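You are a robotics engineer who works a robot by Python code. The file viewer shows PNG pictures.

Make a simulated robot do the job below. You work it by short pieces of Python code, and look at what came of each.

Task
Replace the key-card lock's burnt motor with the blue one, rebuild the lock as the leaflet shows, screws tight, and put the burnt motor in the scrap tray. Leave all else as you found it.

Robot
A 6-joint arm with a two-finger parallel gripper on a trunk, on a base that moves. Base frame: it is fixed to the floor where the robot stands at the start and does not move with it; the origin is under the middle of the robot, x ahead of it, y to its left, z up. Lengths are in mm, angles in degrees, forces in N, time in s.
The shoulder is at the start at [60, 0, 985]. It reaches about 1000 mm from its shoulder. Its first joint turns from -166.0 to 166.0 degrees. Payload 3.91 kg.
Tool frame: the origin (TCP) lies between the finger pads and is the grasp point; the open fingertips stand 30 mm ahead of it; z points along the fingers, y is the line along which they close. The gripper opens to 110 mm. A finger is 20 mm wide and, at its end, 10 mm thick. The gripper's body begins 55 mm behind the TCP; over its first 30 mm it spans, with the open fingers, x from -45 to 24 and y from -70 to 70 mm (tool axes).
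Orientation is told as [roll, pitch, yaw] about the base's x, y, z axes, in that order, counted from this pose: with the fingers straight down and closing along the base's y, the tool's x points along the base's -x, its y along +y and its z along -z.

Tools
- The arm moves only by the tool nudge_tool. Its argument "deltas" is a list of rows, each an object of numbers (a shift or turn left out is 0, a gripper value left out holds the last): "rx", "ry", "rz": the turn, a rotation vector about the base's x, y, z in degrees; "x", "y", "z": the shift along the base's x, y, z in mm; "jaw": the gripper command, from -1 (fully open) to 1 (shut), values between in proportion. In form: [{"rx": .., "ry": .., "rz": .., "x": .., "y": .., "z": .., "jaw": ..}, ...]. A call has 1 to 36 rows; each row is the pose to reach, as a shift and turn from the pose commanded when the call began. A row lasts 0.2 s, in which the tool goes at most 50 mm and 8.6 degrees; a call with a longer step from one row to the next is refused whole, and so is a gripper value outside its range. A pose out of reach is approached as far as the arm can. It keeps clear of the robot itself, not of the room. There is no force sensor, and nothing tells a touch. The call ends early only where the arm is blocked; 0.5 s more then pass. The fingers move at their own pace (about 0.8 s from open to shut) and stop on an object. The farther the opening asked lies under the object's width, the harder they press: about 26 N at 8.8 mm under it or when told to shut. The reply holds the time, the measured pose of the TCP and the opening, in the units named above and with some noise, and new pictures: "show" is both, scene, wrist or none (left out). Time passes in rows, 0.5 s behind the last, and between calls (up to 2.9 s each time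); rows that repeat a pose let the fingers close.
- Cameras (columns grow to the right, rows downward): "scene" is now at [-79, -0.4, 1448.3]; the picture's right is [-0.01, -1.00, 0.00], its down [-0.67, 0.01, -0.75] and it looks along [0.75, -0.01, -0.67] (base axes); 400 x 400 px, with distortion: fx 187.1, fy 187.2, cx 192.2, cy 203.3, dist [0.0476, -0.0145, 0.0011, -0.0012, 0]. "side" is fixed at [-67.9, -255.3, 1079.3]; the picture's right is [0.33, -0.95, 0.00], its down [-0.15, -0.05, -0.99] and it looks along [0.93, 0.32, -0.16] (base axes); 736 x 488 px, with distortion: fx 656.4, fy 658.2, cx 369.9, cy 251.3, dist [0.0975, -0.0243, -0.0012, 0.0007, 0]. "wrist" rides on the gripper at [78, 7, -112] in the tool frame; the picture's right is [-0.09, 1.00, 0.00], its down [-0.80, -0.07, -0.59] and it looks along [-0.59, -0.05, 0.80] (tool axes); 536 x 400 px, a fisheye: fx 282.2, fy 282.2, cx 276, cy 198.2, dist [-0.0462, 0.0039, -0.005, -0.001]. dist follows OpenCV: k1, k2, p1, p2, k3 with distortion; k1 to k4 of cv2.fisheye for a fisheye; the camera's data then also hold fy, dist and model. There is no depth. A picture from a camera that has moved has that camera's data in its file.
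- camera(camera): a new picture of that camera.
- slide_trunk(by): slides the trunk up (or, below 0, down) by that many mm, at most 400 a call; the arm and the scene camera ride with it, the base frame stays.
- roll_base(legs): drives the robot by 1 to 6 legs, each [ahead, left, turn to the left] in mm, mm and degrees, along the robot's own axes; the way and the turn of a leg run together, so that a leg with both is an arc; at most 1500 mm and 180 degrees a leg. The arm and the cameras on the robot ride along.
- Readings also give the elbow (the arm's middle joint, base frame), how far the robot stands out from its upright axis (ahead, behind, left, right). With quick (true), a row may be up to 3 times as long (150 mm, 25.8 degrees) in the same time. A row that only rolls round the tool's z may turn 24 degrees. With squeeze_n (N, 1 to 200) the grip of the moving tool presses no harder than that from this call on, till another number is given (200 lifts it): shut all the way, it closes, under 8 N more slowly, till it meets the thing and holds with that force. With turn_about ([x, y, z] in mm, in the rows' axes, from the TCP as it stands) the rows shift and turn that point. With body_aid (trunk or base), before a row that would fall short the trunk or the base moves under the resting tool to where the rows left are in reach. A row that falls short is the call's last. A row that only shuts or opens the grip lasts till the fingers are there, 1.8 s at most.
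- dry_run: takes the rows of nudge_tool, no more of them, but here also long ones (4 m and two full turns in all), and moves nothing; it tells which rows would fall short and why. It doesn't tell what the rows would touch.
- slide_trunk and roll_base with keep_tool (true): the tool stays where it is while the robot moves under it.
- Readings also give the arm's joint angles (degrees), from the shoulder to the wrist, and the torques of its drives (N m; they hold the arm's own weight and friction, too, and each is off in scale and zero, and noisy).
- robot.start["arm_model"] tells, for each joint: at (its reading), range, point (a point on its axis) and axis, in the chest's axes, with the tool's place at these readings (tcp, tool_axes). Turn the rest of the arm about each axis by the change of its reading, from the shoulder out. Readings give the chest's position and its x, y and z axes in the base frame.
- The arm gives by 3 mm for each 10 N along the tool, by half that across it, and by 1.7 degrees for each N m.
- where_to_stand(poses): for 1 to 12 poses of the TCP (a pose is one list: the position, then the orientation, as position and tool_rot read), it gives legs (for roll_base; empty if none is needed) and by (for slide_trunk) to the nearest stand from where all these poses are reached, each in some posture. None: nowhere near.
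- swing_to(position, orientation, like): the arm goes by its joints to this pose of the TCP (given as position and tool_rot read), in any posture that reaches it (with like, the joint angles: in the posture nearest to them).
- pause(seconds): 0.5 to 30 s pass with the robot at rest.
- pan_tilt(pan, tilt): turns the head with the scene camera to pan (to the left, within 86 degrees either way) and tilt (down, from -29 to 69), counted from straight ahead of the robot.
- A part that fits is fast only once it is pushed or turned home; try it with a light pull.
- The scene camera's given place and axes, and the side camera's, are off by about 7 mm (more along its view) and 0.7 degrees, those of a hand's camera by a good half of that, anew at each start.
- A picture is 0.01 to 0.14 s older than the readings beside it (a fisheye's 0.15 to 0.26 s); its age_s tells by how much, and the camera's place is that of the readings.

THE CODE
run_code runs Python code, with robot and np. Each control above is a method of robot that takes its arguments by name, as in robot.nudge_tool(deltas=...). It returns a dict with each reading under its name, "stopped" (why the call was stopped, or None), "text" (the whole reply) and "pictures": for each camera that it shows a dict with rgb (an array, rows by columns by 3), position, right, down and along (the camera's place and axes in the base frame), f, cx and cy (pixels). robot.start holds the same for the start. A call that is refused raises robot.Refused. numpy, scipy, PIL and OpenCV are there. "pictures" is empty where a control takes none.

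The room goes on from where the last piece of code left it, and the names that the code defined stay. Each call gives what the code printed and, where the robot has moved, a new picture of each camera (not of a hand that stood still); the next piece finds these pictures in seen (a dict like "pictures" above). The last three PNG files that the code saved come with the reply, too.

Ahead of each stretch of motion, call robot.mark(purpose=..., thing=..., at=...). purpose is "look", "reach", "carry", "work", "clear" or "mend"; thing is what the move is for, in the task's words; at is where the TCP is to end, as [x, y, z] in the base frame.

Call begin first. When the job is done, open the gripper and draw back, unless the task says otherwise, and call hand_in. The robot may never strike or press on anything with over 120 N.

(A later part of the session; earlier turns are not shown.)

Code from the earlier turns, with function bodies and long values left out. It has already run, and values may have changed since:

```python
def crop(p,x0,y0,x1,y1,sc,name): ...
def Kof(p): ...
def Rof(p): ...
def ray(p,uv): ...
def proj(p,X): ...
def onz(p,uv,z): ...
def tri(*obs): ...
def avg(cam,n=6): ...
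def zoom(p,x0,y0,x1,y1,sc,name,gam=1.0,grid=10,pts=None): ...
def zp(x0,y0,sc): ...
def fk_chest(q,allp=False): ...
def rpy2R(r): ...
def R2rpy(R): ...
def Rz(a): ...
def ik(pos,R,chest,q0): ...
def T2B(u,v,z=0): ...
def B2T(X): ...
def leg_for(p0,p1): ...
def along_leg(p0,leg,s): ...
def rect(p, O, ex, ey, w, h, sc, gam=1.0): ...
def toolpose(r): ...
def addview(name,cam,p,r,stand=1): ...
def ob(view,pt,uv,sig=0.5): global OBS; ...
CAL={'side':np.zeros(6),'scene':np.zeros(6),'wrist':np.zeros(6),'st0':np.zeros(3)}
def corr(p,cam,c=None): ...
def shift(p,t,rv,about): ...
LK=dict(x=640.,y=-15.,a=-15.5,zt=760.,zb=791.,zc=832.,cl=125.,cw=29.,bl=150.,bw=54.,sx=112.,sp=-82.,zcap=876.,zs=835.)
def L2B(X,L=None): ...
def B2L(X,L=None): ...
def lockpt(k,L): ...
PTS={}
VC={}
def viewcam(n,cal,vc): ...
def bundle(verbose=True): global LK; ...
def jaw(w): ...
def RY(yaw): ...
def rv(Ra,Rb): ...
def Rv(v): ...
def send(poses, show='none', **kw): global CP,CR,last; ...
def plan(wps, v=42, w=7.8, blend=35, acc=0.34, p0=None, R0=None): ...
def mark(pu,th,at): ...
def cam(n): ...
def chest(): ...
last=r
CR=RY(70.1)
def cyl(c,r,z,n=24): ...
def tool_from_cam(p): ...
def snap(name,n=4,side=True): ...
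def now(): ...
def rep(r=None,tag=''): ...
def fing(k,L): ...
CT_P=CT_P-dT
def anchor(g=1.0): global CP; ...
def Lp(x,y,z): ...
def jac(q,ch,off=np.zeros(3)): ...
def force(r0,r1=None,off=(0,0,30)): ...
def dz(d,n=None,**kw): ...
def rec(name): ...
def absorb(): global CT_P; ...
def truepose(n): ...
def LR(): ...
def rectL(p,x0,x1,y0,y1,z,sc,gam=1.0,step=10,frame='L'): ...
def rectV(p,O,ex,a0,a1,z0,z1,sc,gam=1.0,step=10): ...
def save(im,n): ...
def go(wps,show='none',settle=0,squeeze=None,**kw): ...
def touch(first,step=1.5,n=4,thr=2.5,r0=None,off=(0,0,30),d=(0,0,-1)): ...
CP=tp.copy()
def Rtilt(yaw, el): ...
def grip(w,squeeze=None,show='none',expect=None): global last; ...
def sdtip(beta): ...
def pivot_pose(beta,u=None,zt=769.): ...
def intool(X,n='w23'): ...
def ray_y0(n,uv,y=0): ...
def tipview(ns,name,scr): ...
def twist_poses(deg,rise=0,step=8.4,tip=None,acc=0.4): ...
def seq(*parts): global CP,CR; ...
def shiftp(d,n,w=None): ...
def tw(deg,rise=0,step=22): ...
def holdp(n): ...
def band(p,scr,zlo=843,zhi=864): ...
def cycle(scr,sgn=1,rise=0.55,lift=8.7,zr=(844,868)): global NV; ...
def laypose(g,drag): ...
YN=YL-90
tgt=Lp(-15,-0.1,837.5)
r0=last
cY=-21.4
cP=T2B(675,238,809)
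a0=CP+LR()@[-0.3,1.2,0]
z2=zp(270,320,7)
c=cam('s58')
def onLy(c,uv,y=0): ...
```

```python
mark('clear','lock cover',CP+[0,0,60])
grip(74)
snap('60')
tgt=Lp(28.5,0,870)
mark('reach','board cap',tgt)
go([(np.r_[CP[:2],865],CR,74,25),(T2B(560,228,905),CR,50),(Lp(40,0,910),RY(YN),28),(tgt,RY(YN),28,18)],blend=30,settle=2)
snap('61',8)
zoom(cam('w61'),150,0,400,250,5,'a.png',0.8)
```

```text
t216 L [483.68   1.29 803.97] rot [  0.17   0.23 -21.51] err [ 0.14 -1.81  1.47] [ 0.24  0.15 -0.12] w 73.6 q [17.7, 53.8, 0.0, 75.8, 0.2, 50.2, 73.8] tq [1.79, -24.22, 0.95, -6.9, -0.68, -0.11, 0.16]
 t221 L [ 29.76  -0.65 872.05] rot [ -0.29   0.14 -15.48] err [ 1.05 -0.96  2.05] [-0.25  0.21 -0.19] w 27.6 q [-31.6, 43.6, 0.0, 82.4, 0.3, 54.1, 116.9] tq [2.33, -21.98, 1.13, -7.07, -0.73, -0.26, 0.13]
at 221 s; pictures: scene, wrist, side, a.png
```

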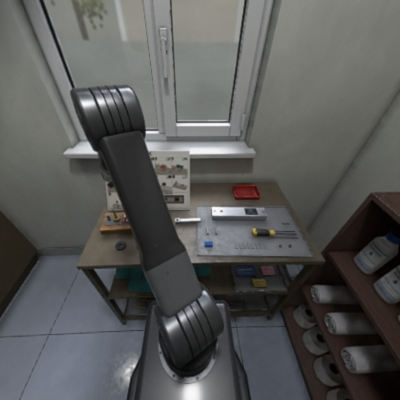

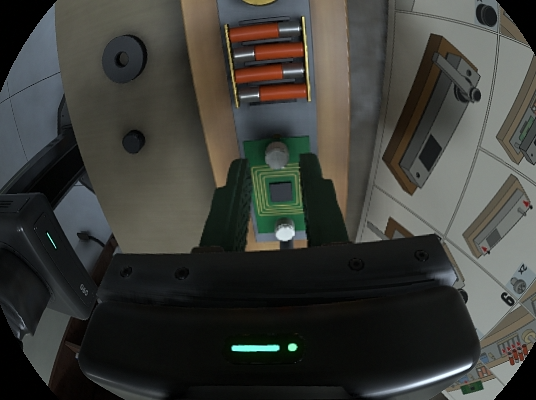

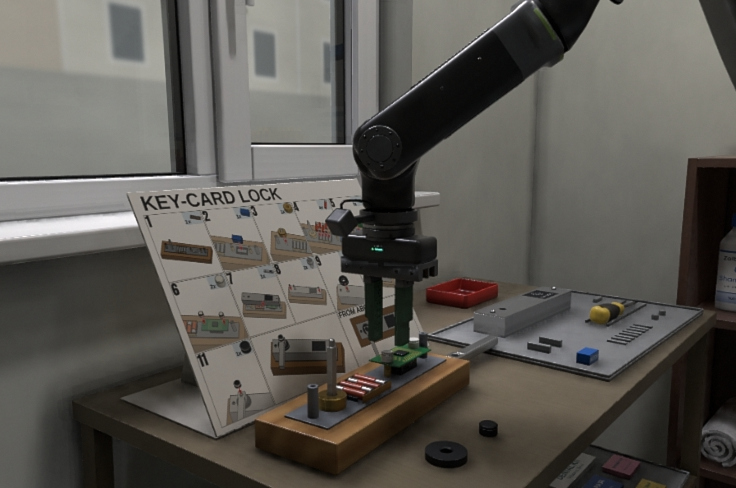

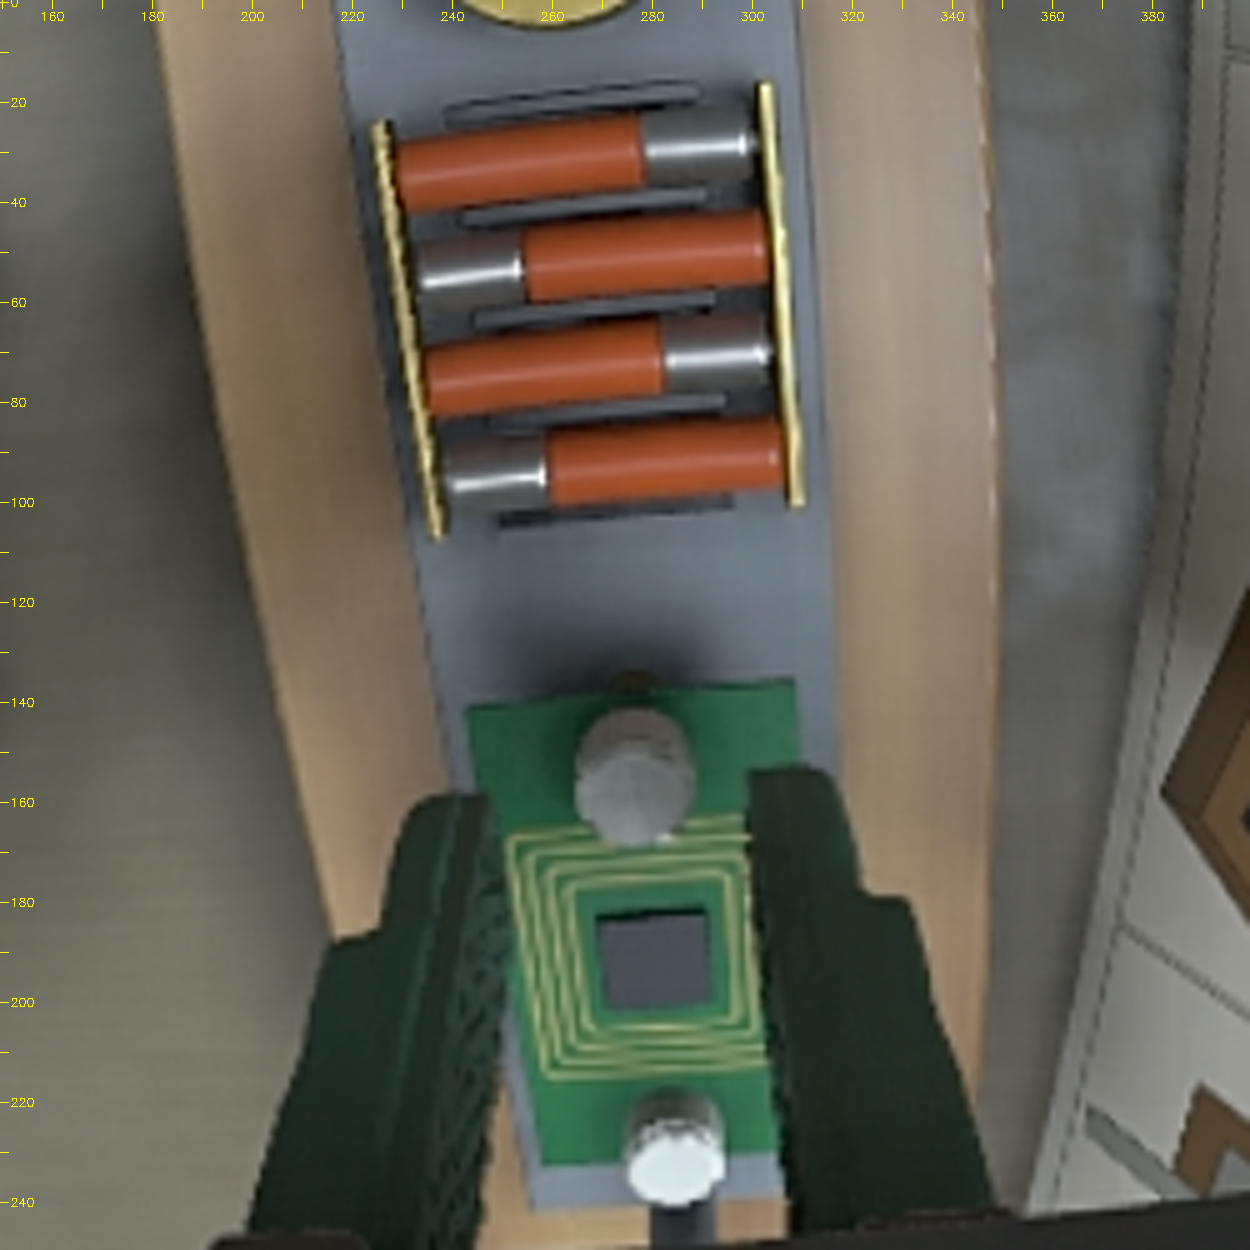

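```python
z=zp(150,0,5); z2=zp(270,320,7)
for k,us,uw in [('capA',(823,220),(634,796)),('capB',(1005,132),(675,1167)),('b00',(905,327),(467,707)),('b01',(697,281),(795,679)),('b10',(1128,207),(543,1166)),('bat0',(652,531),(380,120)),('bat1',(846,424),(435,541)),('plate10',(1235,277),(531,1208))]:
    ob('s1',k,z2(*us),0.5); ob('w61',k,z(*uw),0.5)
ob('w55','pin',zp(150,0,4)(450,243),0.5); ob('w55','pad00',zp(150,0,4)(405,895),0.5); ob('w55','pad01',zp(150,0,4)(659,878),0.5)
bundle(False); absorb(); print({k:round(float(v),2) for k,v in LK.items()},CAL['wrist'],CT_P,VC['w61'])
for k in['capA','capB','b00','b01','b10','bat0','bat1','plate10','pin']: print(k,B2L(PTS[k]))
tp,tR=truepose('w61'); print(B2L(tp),R2rpy(tR))
cA=PTS['capA']
zoom(cam('s58'),365,325,440,385,14,'b.png',0.8,pts=proj(cam('s58'),np.vstack([cyl(cA,7.3,cA[2]),cyl(cA,7.3,818)])))
```

```text
{'x': 653.94, 'y': -18.74, 'a': -15.31, 'zt': 762.18, 'zb': 792.31, 'zc': 832.27, 'cl': 131.01, 'cw': 29.59, 'bl': 149.08, 'bw': 54.21, 'sx': 117.88, 'sp': -85.2, 'zcap': 874.93, 'zs': 834.26, 'fx': -0.7, 'fy': 1.05, 'fz': -0.13, 'tx': 0.0, 'ty': 0.0} [ 0.66 -3.1  -5.23  0.34 -0.13  0.1 ] [  78.16    7.53 -111.2 ] [-0.13  0.23 -0.27  0.03  0.02  0.  ]
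capA [ 29.18   0.27 828.51]
capB [ 93.     0.53 828.39]
b00 [ 20.71 -21.34 815.36]
b01 [ 20.5   22.04 815.51]
b10 [102.33 -21.55 815.83]
bat0 [-58.52 -23.11 805.12]
bat1 [ -0.13 -23.67 805.17]
plate10 [131.76 -28.99 795.47]
pin [-84.78   0.11 871.84]
[ 29.53  -0.53 871.78] [ -0.27   0.16 -15.47]
at 221 s; pictures: b.png
```

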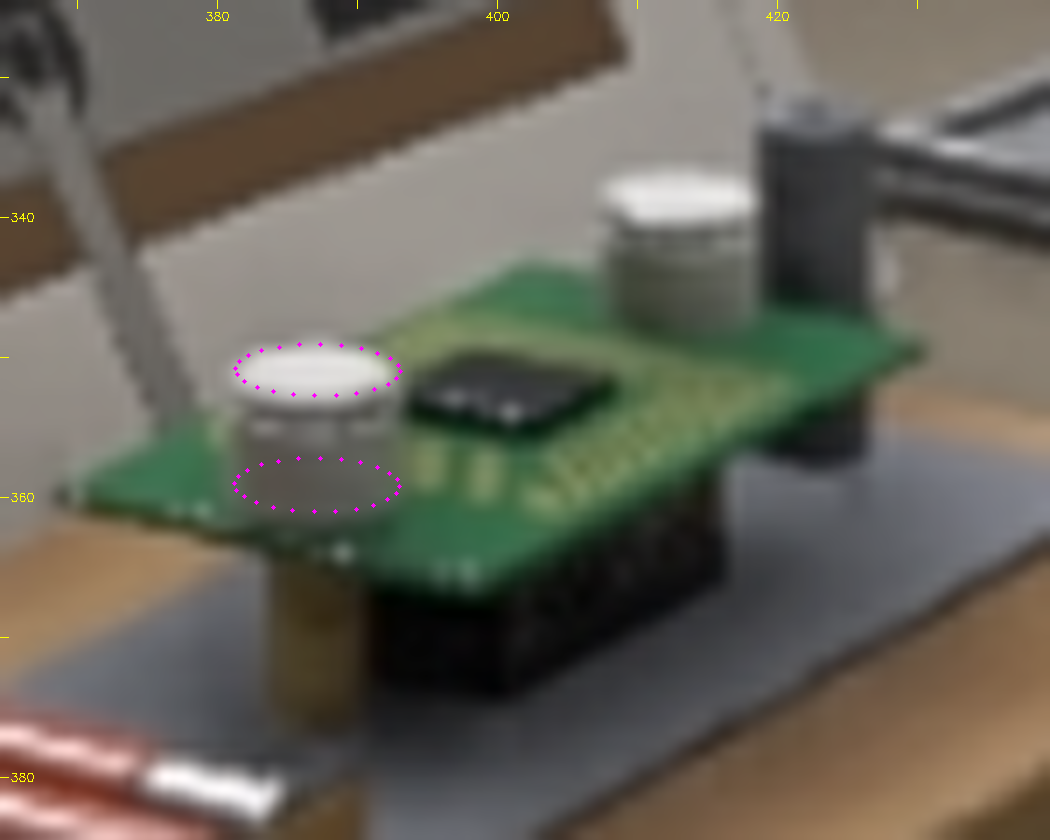

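```python
YL=LK['a']+90; YX=YL+90; YN=YL-90
CP=tp.copy()
tgt=Lp(29.2,0.2,849.5)
mark('reach','board cap',tgt)
go([(tgt,RY(YN),24,9)])
grip(0,200,expect=15)
snap('62',6); rec('capA_seat')
mark('work','board cap',CP+[0,0,20]); r0=last
dz(7,3)
snap('63',4)
save(np.hstack([zoom(cam(n),360,310,440,385,8,'b.png',0.7) for n in['s62','s63']]),'b.png')
save(np.hstack([zoom(cam(n),225,120,325,245,6,'a.png',0.8) for n in['w62','w63']]),'a.png')
```

```text
t222 L [ 29.45  -1.1  849.91] rot [  0.16  -0.02 -15.43] err [-0.1  -1.32  0.41] [ 0.14 -0.06 -0.12] w 23.6 q [-31.7, 45.6, 0.0, 83.4, 0.0, 50.9, 117.3] tq [1.99, -21.69, 0.78, -6.6, -0.7, -0.21, 0.12]
 t223 L [ 29.06   0.4  850.33] rot [  0.18  -0.04 -15.5 ] err [-0.08  0.23  0.83] [ 0.17 -0.09 -0.19] w 14.0 q [-31.7, 45.7, 0.0, 83.2, 0.0, 51.0, 117.3] tq [1.88, -22.21, 1.03, -5.26, -0.68, 0.26, 0.21]
 t224 L [ 29.49  -2.53 857.16] rot [  0.1   -0.12 -15.45] err [-0.44 -2.71  0.66] [ 0.06 -0.15 -0.14] w 14.0 q [-31.7, 45.1, 0.0, 83.1, -0.1, 51.8, 117.3] tq [2.35, -21.77, 0.95, -6.75, -0.67, -0.03, 0.21]
   dF [-0.13 -2.07  0.94]
at 224 s; pictures: scene, wrist, side, b.png, a.png
```

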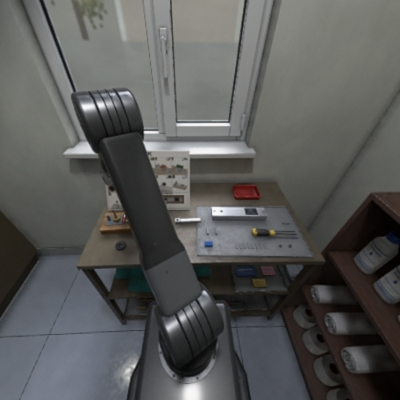

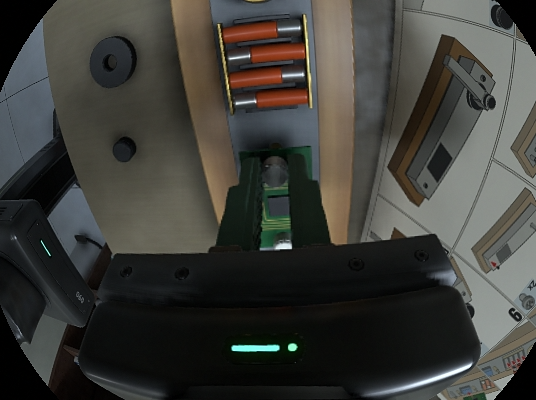

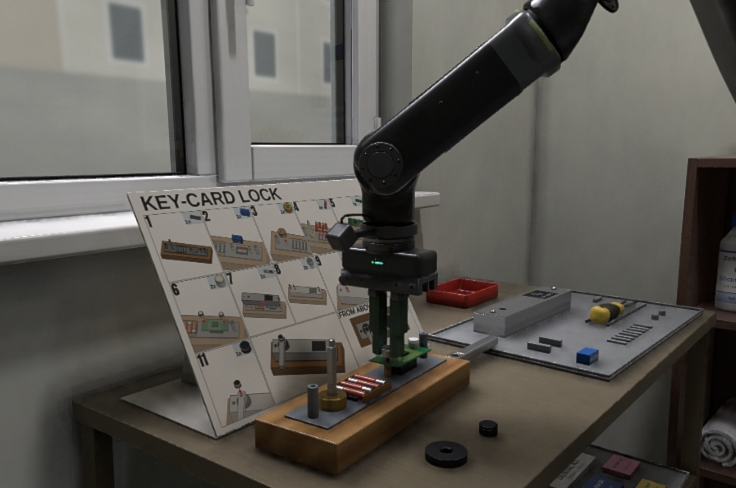

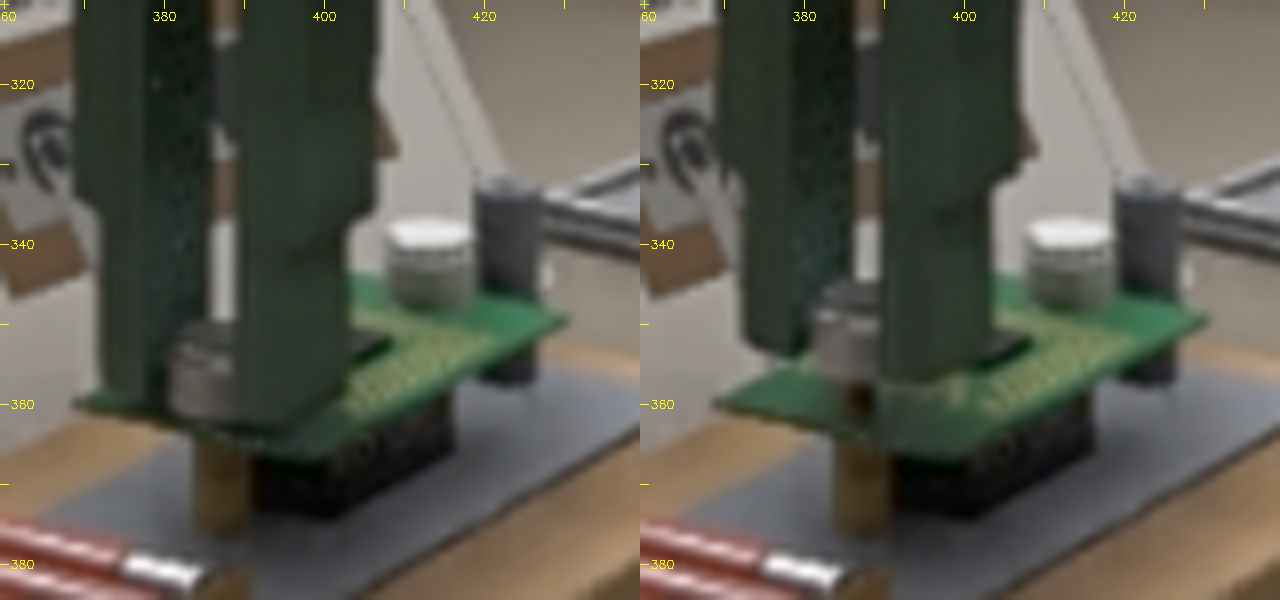

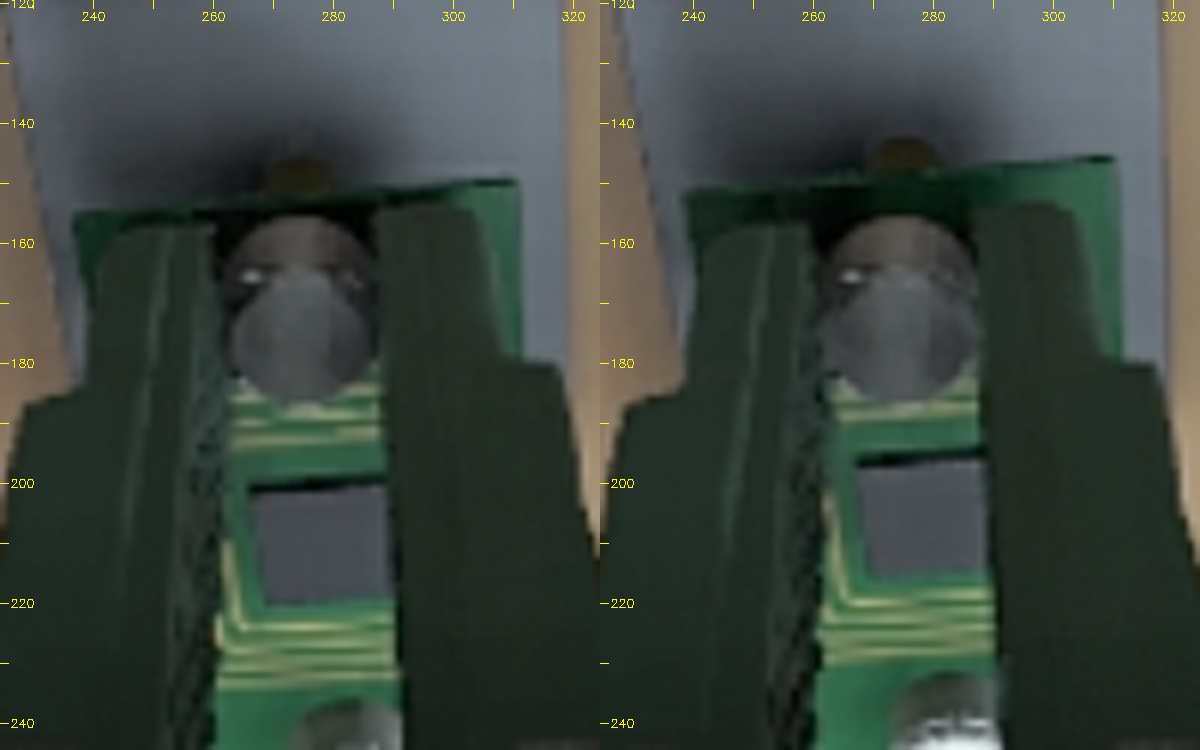

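```python
def setdown(name,P,R,thing,clear=880,first=4.0,wopen=26,pre=5.5,thr=2.0,n=4):
    mark('carry',thing,P)
    go([(CP+[0,0,10],CR,None,10),(np.r_[CP[:2],clear],CR,None,25),(np.r_[P[:2],clear-10],R),(P+[0,0,pre],R,None,25)],blend=18,settle=1)
    ok=touch(first,1.3,n,thr=thr); snap(name+'_d',4); rec(name+'_down')
    return ok
ok=setdown('capA',Lp(85,-120,791.5),RY(YN),'board cap',first=5.5); print(ok)
if ok:
    mark('clear','board cap',CP+[0,0,50]); grip(26); snap('capA_o',3)
    tgt=Lp(93,0.3,864)
    mark('reach','board cap',tgt)
    go([(np.r_[CP[:2],875],CR,26),(Lp(93,0.3,885),CR,26),(tgt,CR,26,14)],blend=22,settle=2)
    snap('64',6); cB=PTS['capB']
    zoom(cam('w64'),225,100,335,230,7,'a.png',0.8,pts=proj(cam('w64'),np.vstack([cyl(cB,7.3,cB[2]),PTS['b10']])))
```

```text
t226 L [  84.37 -120.11  796.01] rot [  0.07  -0.02 -15.45] err [-0.64  0.06 -0.99] [ 0.06 -0.03 -0.14] w 14.0 q [-32.4, 41.9, 0.0, 107.6, -0.1, 30.4, 118.0] tq [2.67, -18.09, 1.18, -3.8, -0.36, -0.05, 0.12]
  z 791.9 cmd 791.5 F [ 1.77 -0.17 -0.83]
  z 790.3 cmd 790.2 F [0.55 1.   0.6 ]
  z 790.4 cmd 788.9 F [3.38 0.13 6.28]
True
 t228 L [  85.2  -120.53  788.4 ] rot [ -0.01  -0.14 -15.47] err [ 0.05 -0.57 -0.5 ] [-0.04 -0.14 -0.16] w 25.6 q [-32.5, 43.0, 0.0, 107.7, -0.2, 29.4, 118.2] tq [1.12, -16.95, 1.1, -3.52, -0.45, -0.35, 0.2]
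 t231 L [ 92.19  -1.48 864.99] rot [ -0.02  -0.14 -15.47] err [-1.25 -1.51  0.99] [-0.06 -0.13 -0.16] w 26.1 q [-25.3, 42.6, 0.0, 86.2, -0.1, 51.2, 110.8] tq [1.81, -21.3, 1.14, -6.23, -0.76, -0.22, 0.14]
at 231 s; pictures: scene, wrist, side, a.png
```

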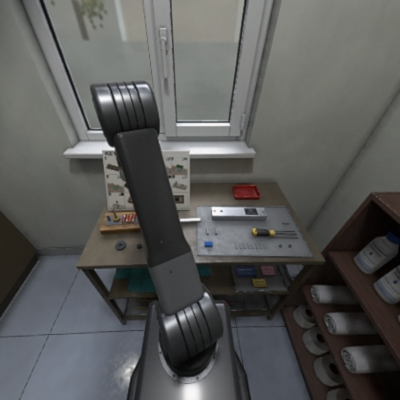

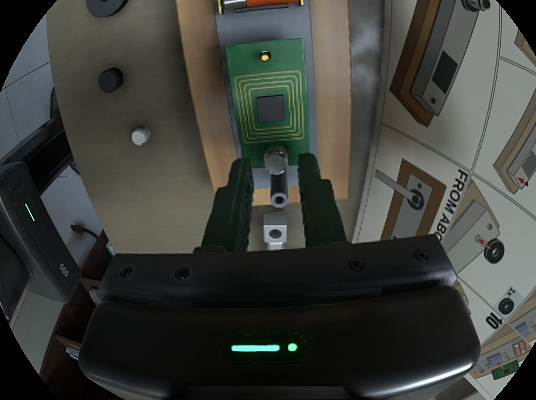

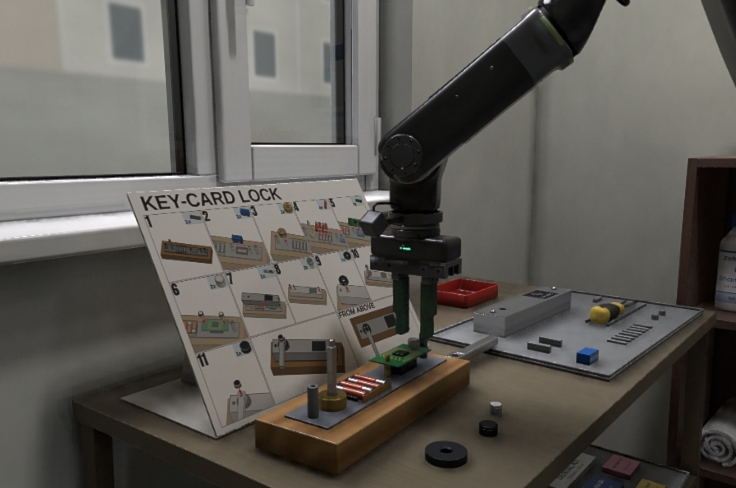

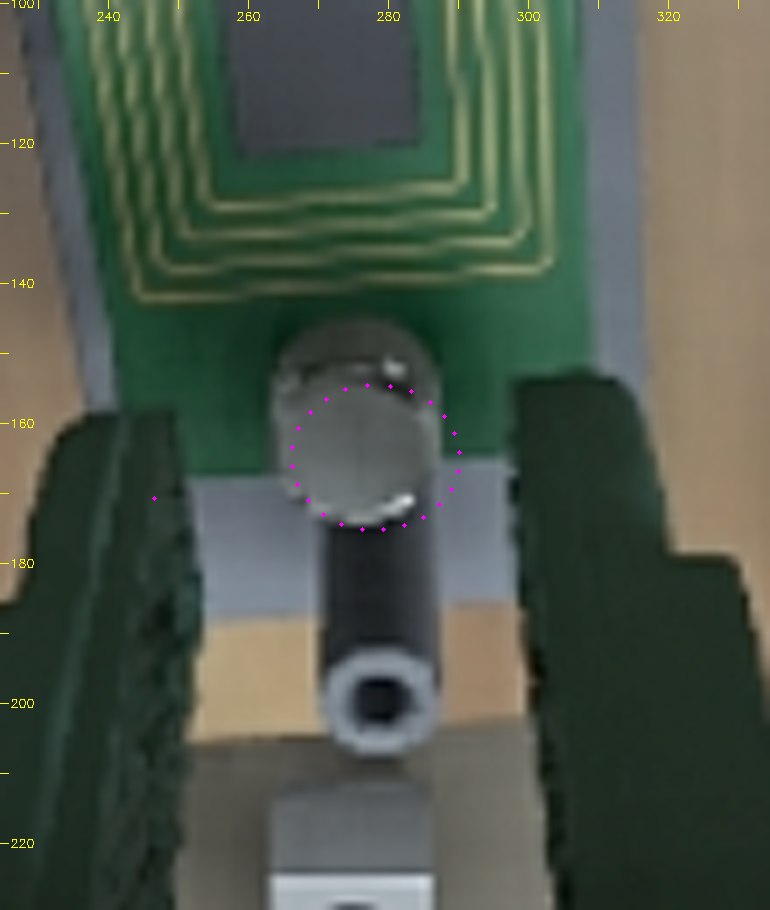

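```python
def seen_at(n,uv,zw):
    # offset (lock axes) from the hand's axis to a thing seen at uv on height zw
    c=cam(n); p,R=truepose(n); X=onz(c,uv,zw); ax=p+R[:,2]*(zw-p[2])/R[2,2]
    return (X-ax)@LR()
d=seen_at('w64',(275.5,163.5),828.5); print(d)
tgt=CP+LR()@d; tgt[2]=849.5
mark('reach','board cap',tgt)
go([(tgt,CR,24,8)])
grip(0,200,expect=14.5)
snap('65',6); rec('capB_seat')
mark('work','board cap',CP+[0,0,20]); r0=last
dz(7,3)
snap('66',4)
save(np.hstack([zoom(cam(n),380,300,460,375,8,'b.png',0.7) for n in['s65','s66']]),'b.png')
save(np.hstack([zoom(cam(n),225,120,325,245,6,'a.png',0.8) for n in['w65','w66']]),'a.png')
```

```text
[-0.55  0.54  0.  ]
 t232 L [ 90.75   1.32 848.85] rot [ -0.14  -0.17 -15.37] err [-1.52  0.91 -0.65] [-0.18 -0.13 -0.06] w 24.3 q [-25.3, 44.3, 0.0, 86.1, -0.2, 49.7, 110.9] tq [1.38, -21.43, 0.93, -6.05, -0.69, -0.19, 0.26]
 t233 L [ 91.93  -0.21 848.38] rot [ -0.3    0.34 -15.41] err [-0.78 -0.87 -1.12] [-0.2   0.41 -0.1 ] w 13.7 q [-25.0, 44.4, 0.0, 86.0, 0.4, 49.9, 110.3] tq [1.88, -21.45, 1.15, -7.41, -0.94, -0.67, 0.12]
 t234 L [ 91.19   1.63 856.93] rot [ -0.26   0.22 -15.37] err [-1.01  1.1   0.43] [-0.19  0.28 -0.06] w 13.7 q [-25.2, 43.7, 0.0, 85.7, 0.4, 50.7, 110.4] tq [1.78, -21.78, 1.06, -6.92, -0.59, -0.1, 0.16]
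   dF [ 0.87  2.29 -1.43]
at 234 s; pictures: scene, wrist, side, b.png, a.png
```

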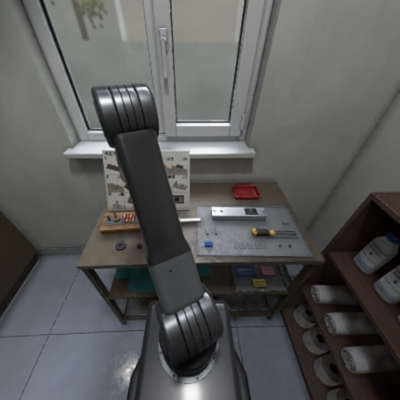

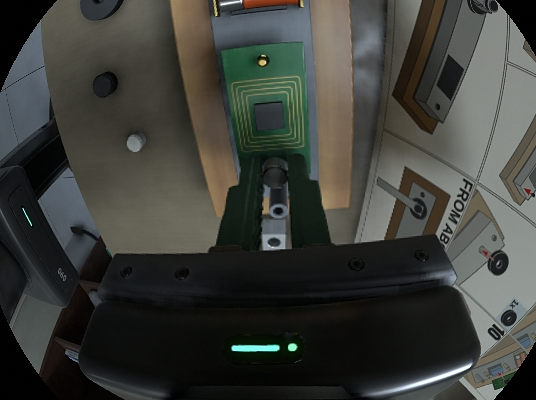

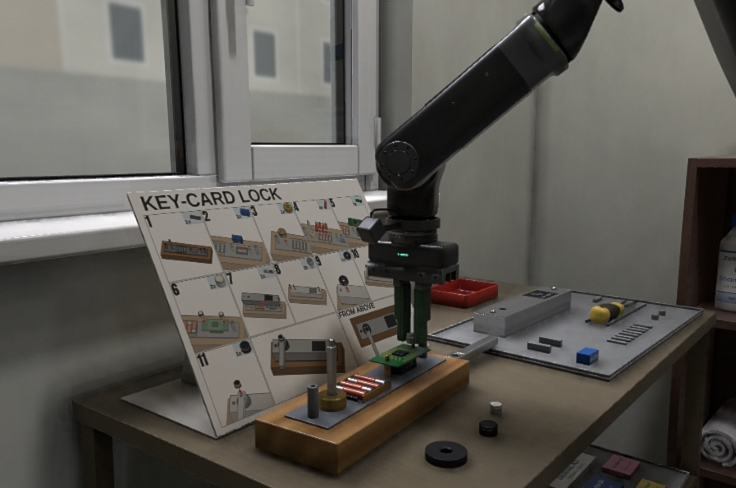

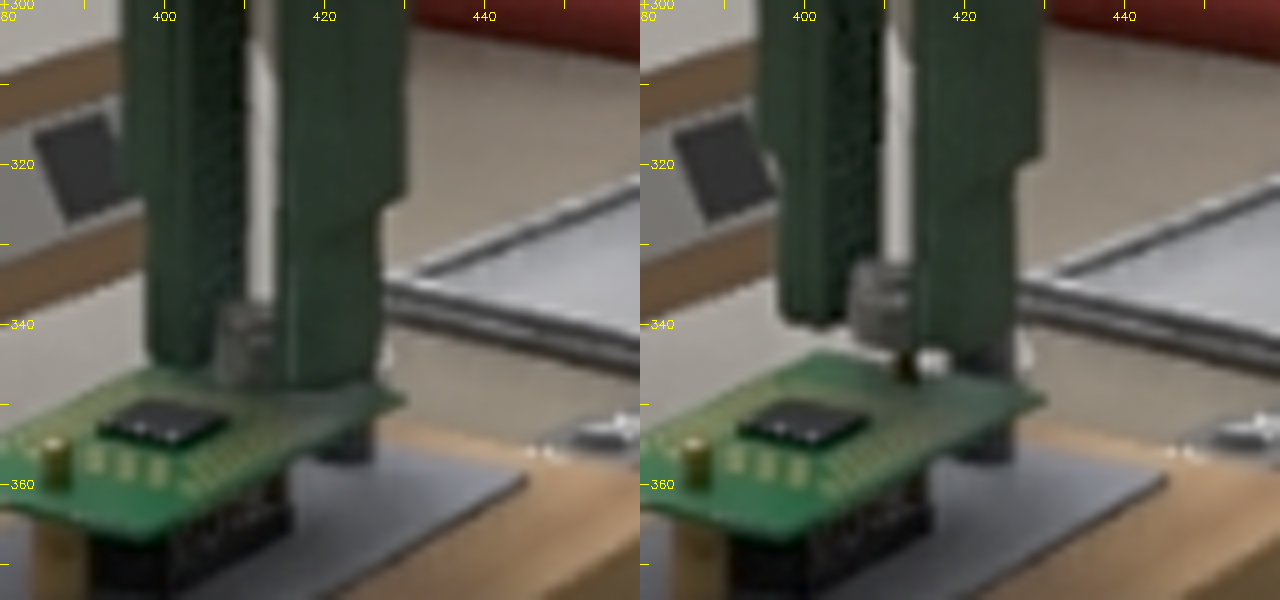

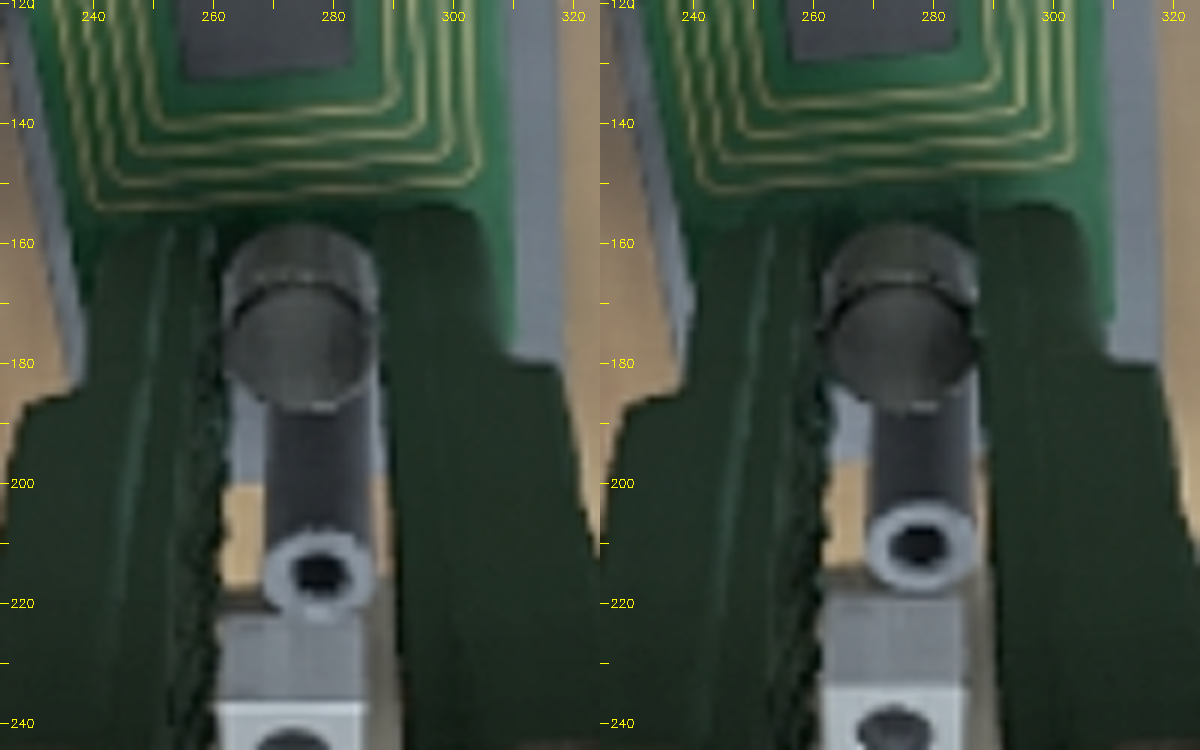

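```python
ok=setdown('capB',Lp(130,-120,790.0),RY(YN),'board cap',first=6.0,thr=2.0,n=3); print(ok)
if ok:
    mark('clear','board cap',CP+[0,0,50]); grip(26); snap('capB_o',3)
    tgt=Lp(61.3,0.3,858)
    mark('reach','circuit board',tgt)
    go([(np.r_[CP[:2],875],CR,26),(Lp(65,-5,885),CR,56),(tgt,CR,56,14)],blend=22,settle=2)
    snap('67',8)
    zoom(cam('w67'),205,80,345,245,6,'a.png',0.8,pts=proj(cam('w67'),[PTS[k] for k in['b00','b01','b10']]))
    zoom(cam('s67'),360,310,440,385,10,'b.png',0.7)
```

```text
t236 L [ 130.69 -119.83  795.72] rot [ -0.21   0.23 -15.35] err [ 0.71 -0.02  0.22] [-0.14  0.27 -0.04] w 13.7 q [-26.1, 41.2, 0.0, 109.3, 0.6, 29.5, 111.1] tq [2.18, -16.92, 1.25, -3.21, -0.44, -0.1, 0.1]
  z 790.9 cmd 789.5 F [ 2.66 -0.34  5.36]
True
 t238 L [ 127.76 -120.14  789.72] rot [ -0.12   0.07 -15.44] err [-2.2   0.45  0.22] [-0.1   0.1  -0.13] w 25.8 q [-26.3, 42.3, 0.0, 109.4, 0.4, 28.3, 111.4] tq [2.03, -17.28, 0.74, -3.67, -0.35, -0.05, 0.14]
 t240 L [ 61.7   -1.2  858.13] rot [ -0.17   0.14 -15.35] err [-0.01 -1.56  0.13] [-0.13  0.18 -0.03] w 56.3 q [-28.3, 44.0, 0.0, 84.8, 0.3, 51.2, 113.6] tq [2.18, -21.59, 0.82, -6.36, -0.72, -0.16, 0.21]
at 240 s; pictures: scene, wrist, side, a.png, b.png
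```

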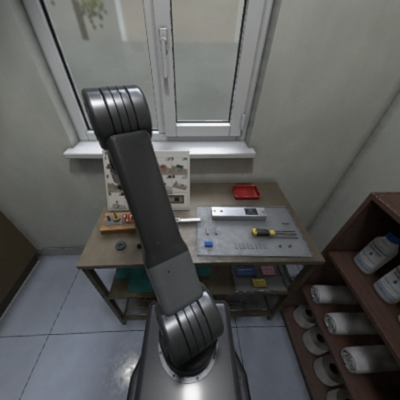

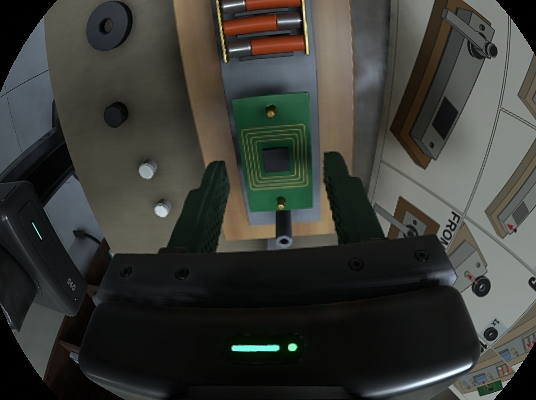

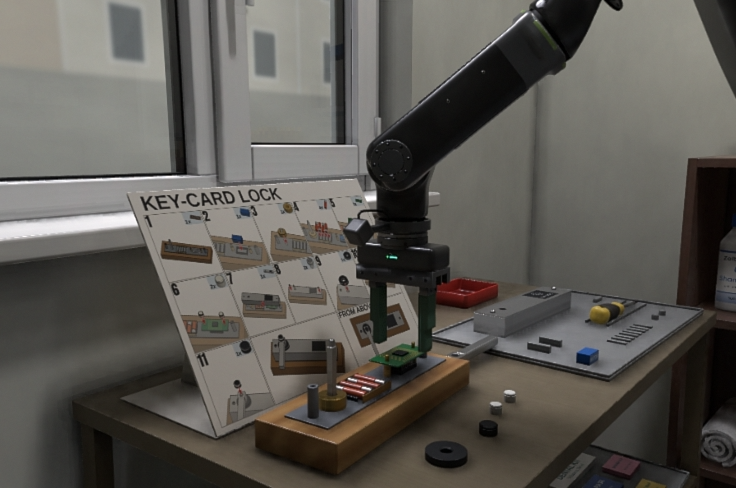

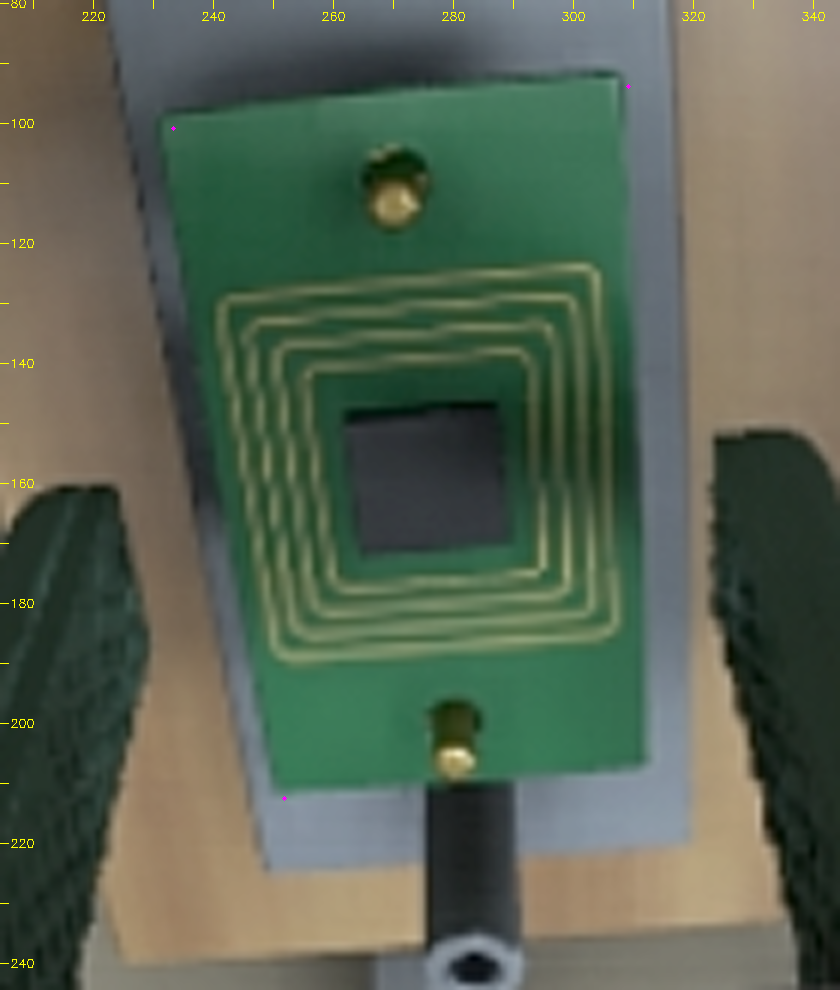

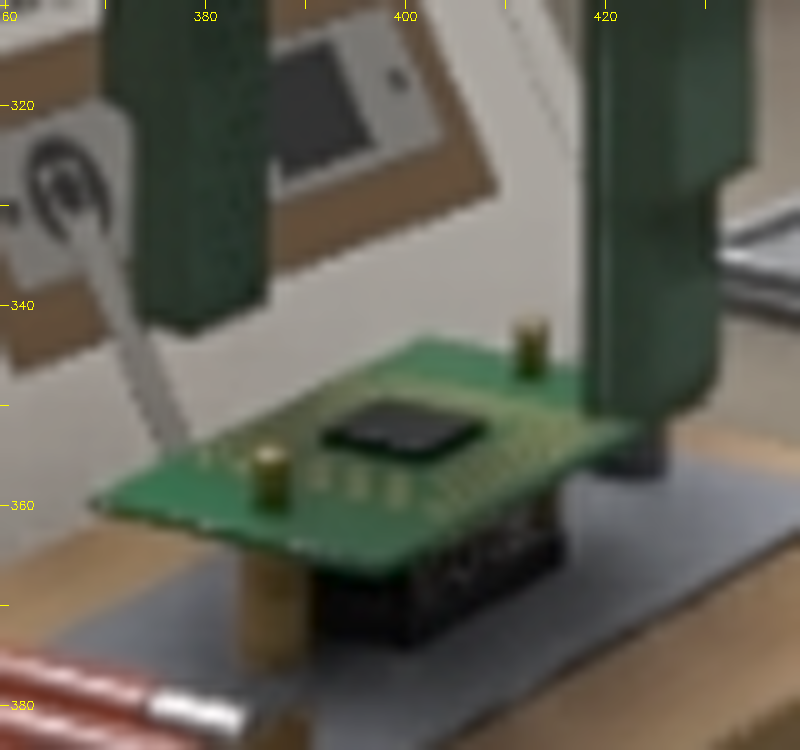

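```python
z=zp(205,80,6)
C=np.array([seen_at('w67',z(*uv),816) for uv in[(162,117),(619,73),(275,791),(648,764)]]); d=C.mean(0); print(C,d)
ang=np.degrees(np.arctan2((C[2]+C[3]-C[0]-C[1])[1],(C[2]+C[3]-C[0]-C[1])[0])); print(ang)
ob('w67','studA',z(394,203),0.4); ob('w67','studB',z(455,760),0.4); z2=zp(360,310,10); ob('s1','studA',z2(271,453),0.4); ob('s1','studB',z2(531,320),0.5)
for k,uv in dict(b00=(162,117),b01=(619,73),b10=(275,791),plate10=(266,872)).items(): ob('w67',k,z(*uv),0.5)
tgt=CP+LR()@d*[1,1,0]; tgt[2]=839.0
mark('reach','circuit board',tgt)
go([(tgt,CR,52,8)])
grip(0,18,expect=43)
snap('68',8); rec('board_seat')
mark('work','circuit board',CP+[0,0,20]); r0=last
dz(5,2)
snap('69',4)
save(np.hstack([zoom(cam(n),360,310,440,385,8,'b.png',0.7) for n in['s68','s69']]),'b.png')
save(np.hstack([zoom(cam(n),215,90,335,245,5,'a.png',0.8) for n in['w68','w69']]),'a.png')
```

```text
[[-42.36 -20.82   0.  ]
 [-42.63  22.56   0.  ]
 [ 39.43 -21.14   0.  ]
 [ 39.25  22.95   0.  ]] [-1.58  0.89  0.  ]
0.02810889061421017
 t242 L [ 60.25   0.96 838.4 ] rot [ -0.28   0.1  -15.43] err [ 0.45 -0.35 -0.6 ] [-0.24  0.17 -0.11] w 52.1 q [-28.5, 46.3, 0.0, 84.6, 0.3, 49.4, 113.9] tq [2.16, -22.38, 1.23, -5.98, -0.7, -0.14, 0.22]
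 t244 L [ 59.64   1.33 838.27] rot [ -0.16  -0.18 -15.41] err [-0.04  0.16 -0.73] [-0.2  -0.13 -0.1 ] w 43.4 q [-28.6, 46.2, 0.0, 84.7, 0.0, 49.3, 114.1] tq [2.64, -22.24, 0.88, -7.85, -1.07, -0.52, 0.17]
 t244 L [ 59.14   0.69 844.36] rot [ -0.05  -0.11 -15.35] err [-0.7  -0.33  0.36] [-0.08 -0.09 -0.04] w 43.4 q [-28.7, 45.6, 0.0, 84.8, -0.1, 49.6, 114.2] tq [2.81, -21.55, 1.58, -6.59, -0.73, -0.25, 0.17]
   dF [0.21 1.57 1.19]
at 244 s; pictures: scene, wrist, side, b.png, a.png
```

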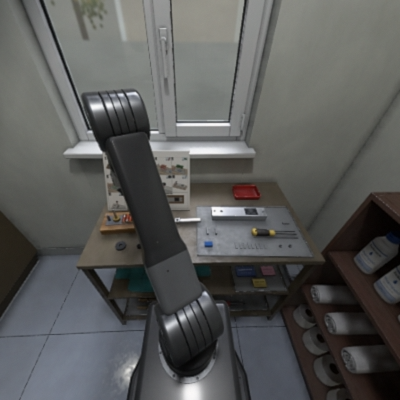

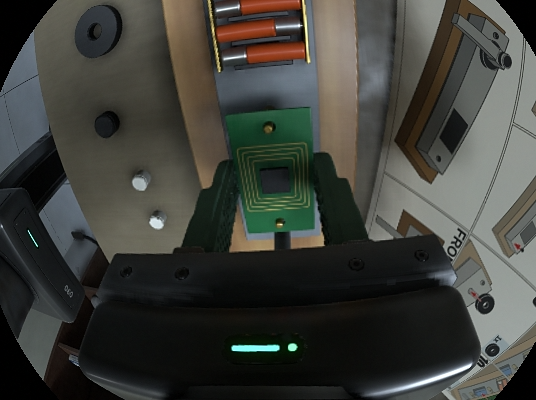

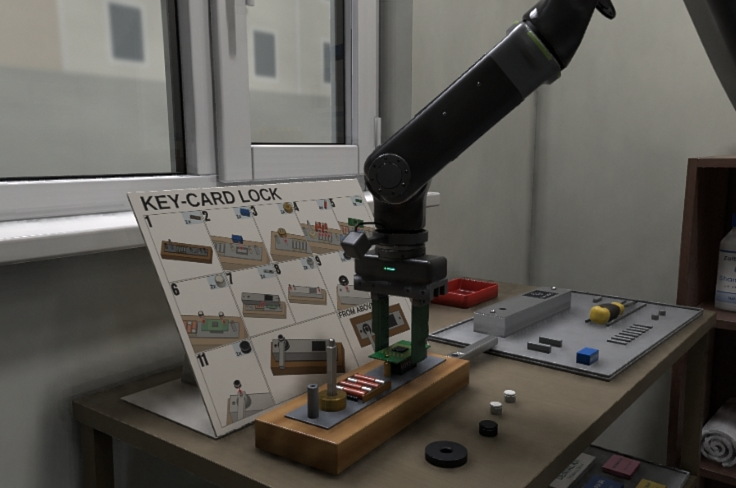

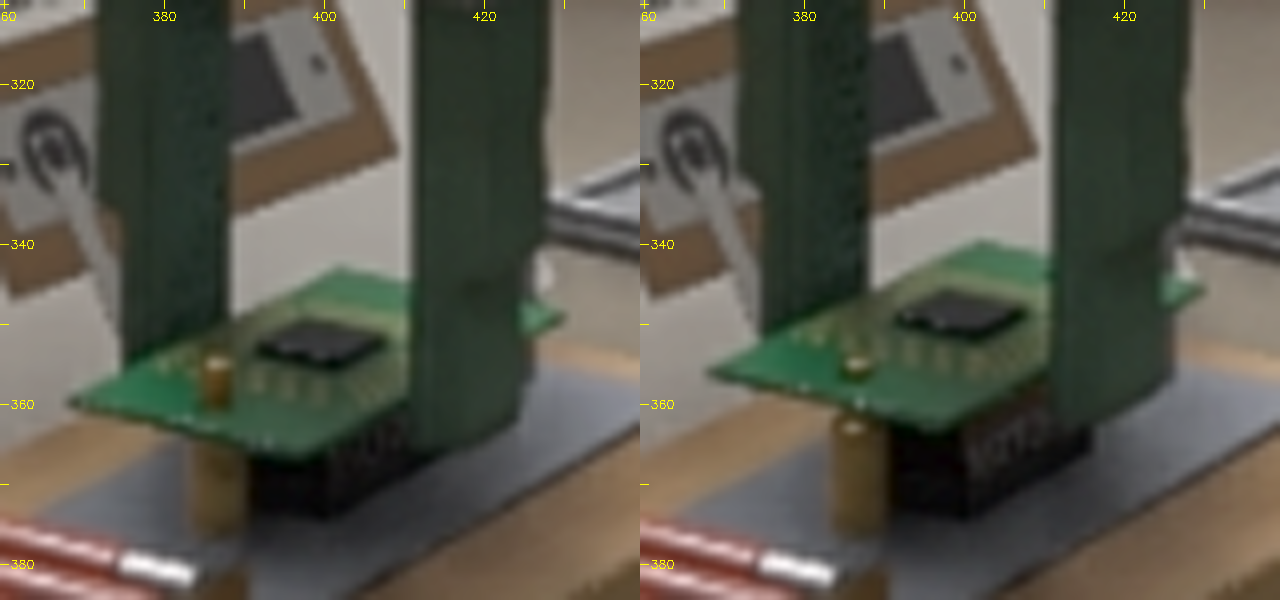

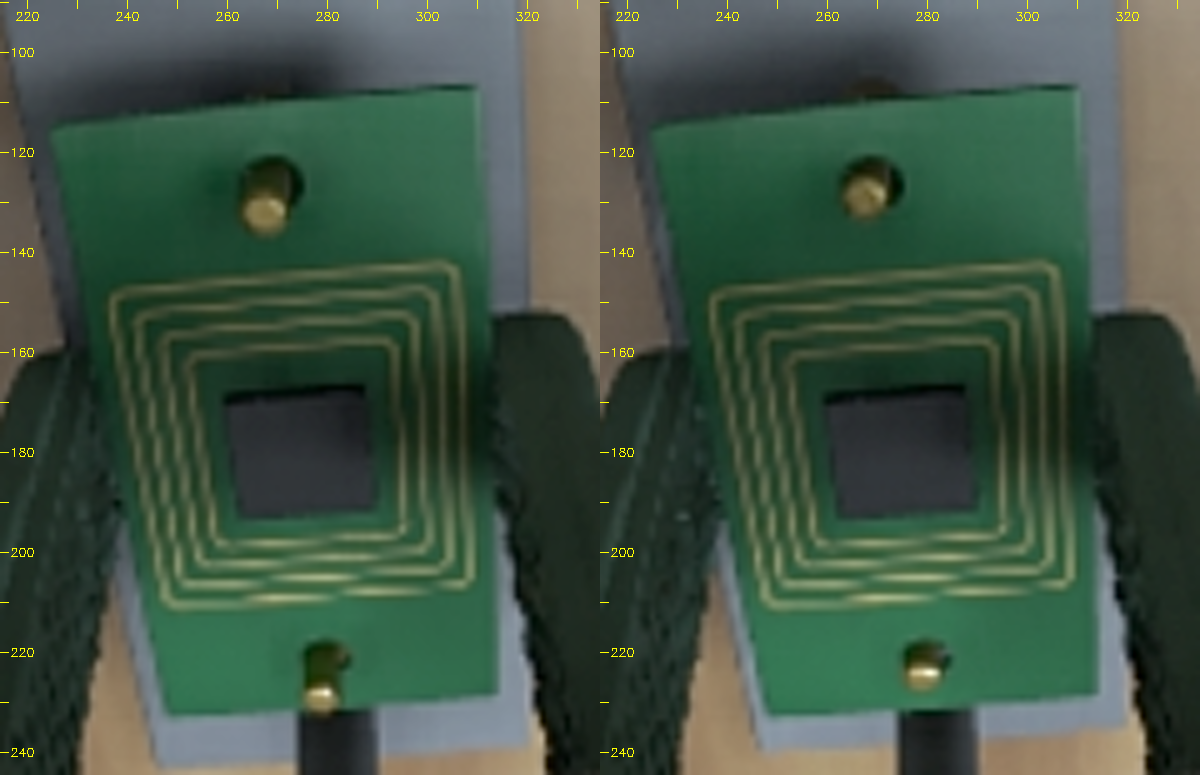

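```python
bP=T2B(548.4,137,797); bR=RY(-20.8)
mark('carry','circuit board',bP)
go([(CP+[0,0,10],CR,None,10),(np.r_[CP[:2],890],CR,None,25),(np.r_[bP[:2],875],bR),(bP+[0,0,6],bR,None,25)],blend=22,settle=2)
snap('70',4)
touch(5.0,1.3,4,thr=2.0,off=(0,0,24)); snap('71',4); rec('board_down')
save(np.hstack([zoom(cam(n),505,300,605,375,6,'b.png',0.7) for n in['s70','s71']]),'b.png')
zoom(avg('side',8),360,325,440,390,14,'a.png',0.55)
```

```text
t248 L [349.7  -87.96 803.07] rot [ -0.07  -0.12 -20.57] err [0.05 1.05 0.07] [-0.11 -0.09  0.23] w 43.4 q [5.7, 43.3, 0.0, 101.5, -0.3, 35.3, 85.2] tq [1.87, -18.57, 0.78, -4.85, -0.49, 0.04, 0.2]
  z 801.1 cmd 798.0 F [-0.88  2.59  6.43]
at 249 s; pictures: scene, wrist, side, b.png, a.png
```

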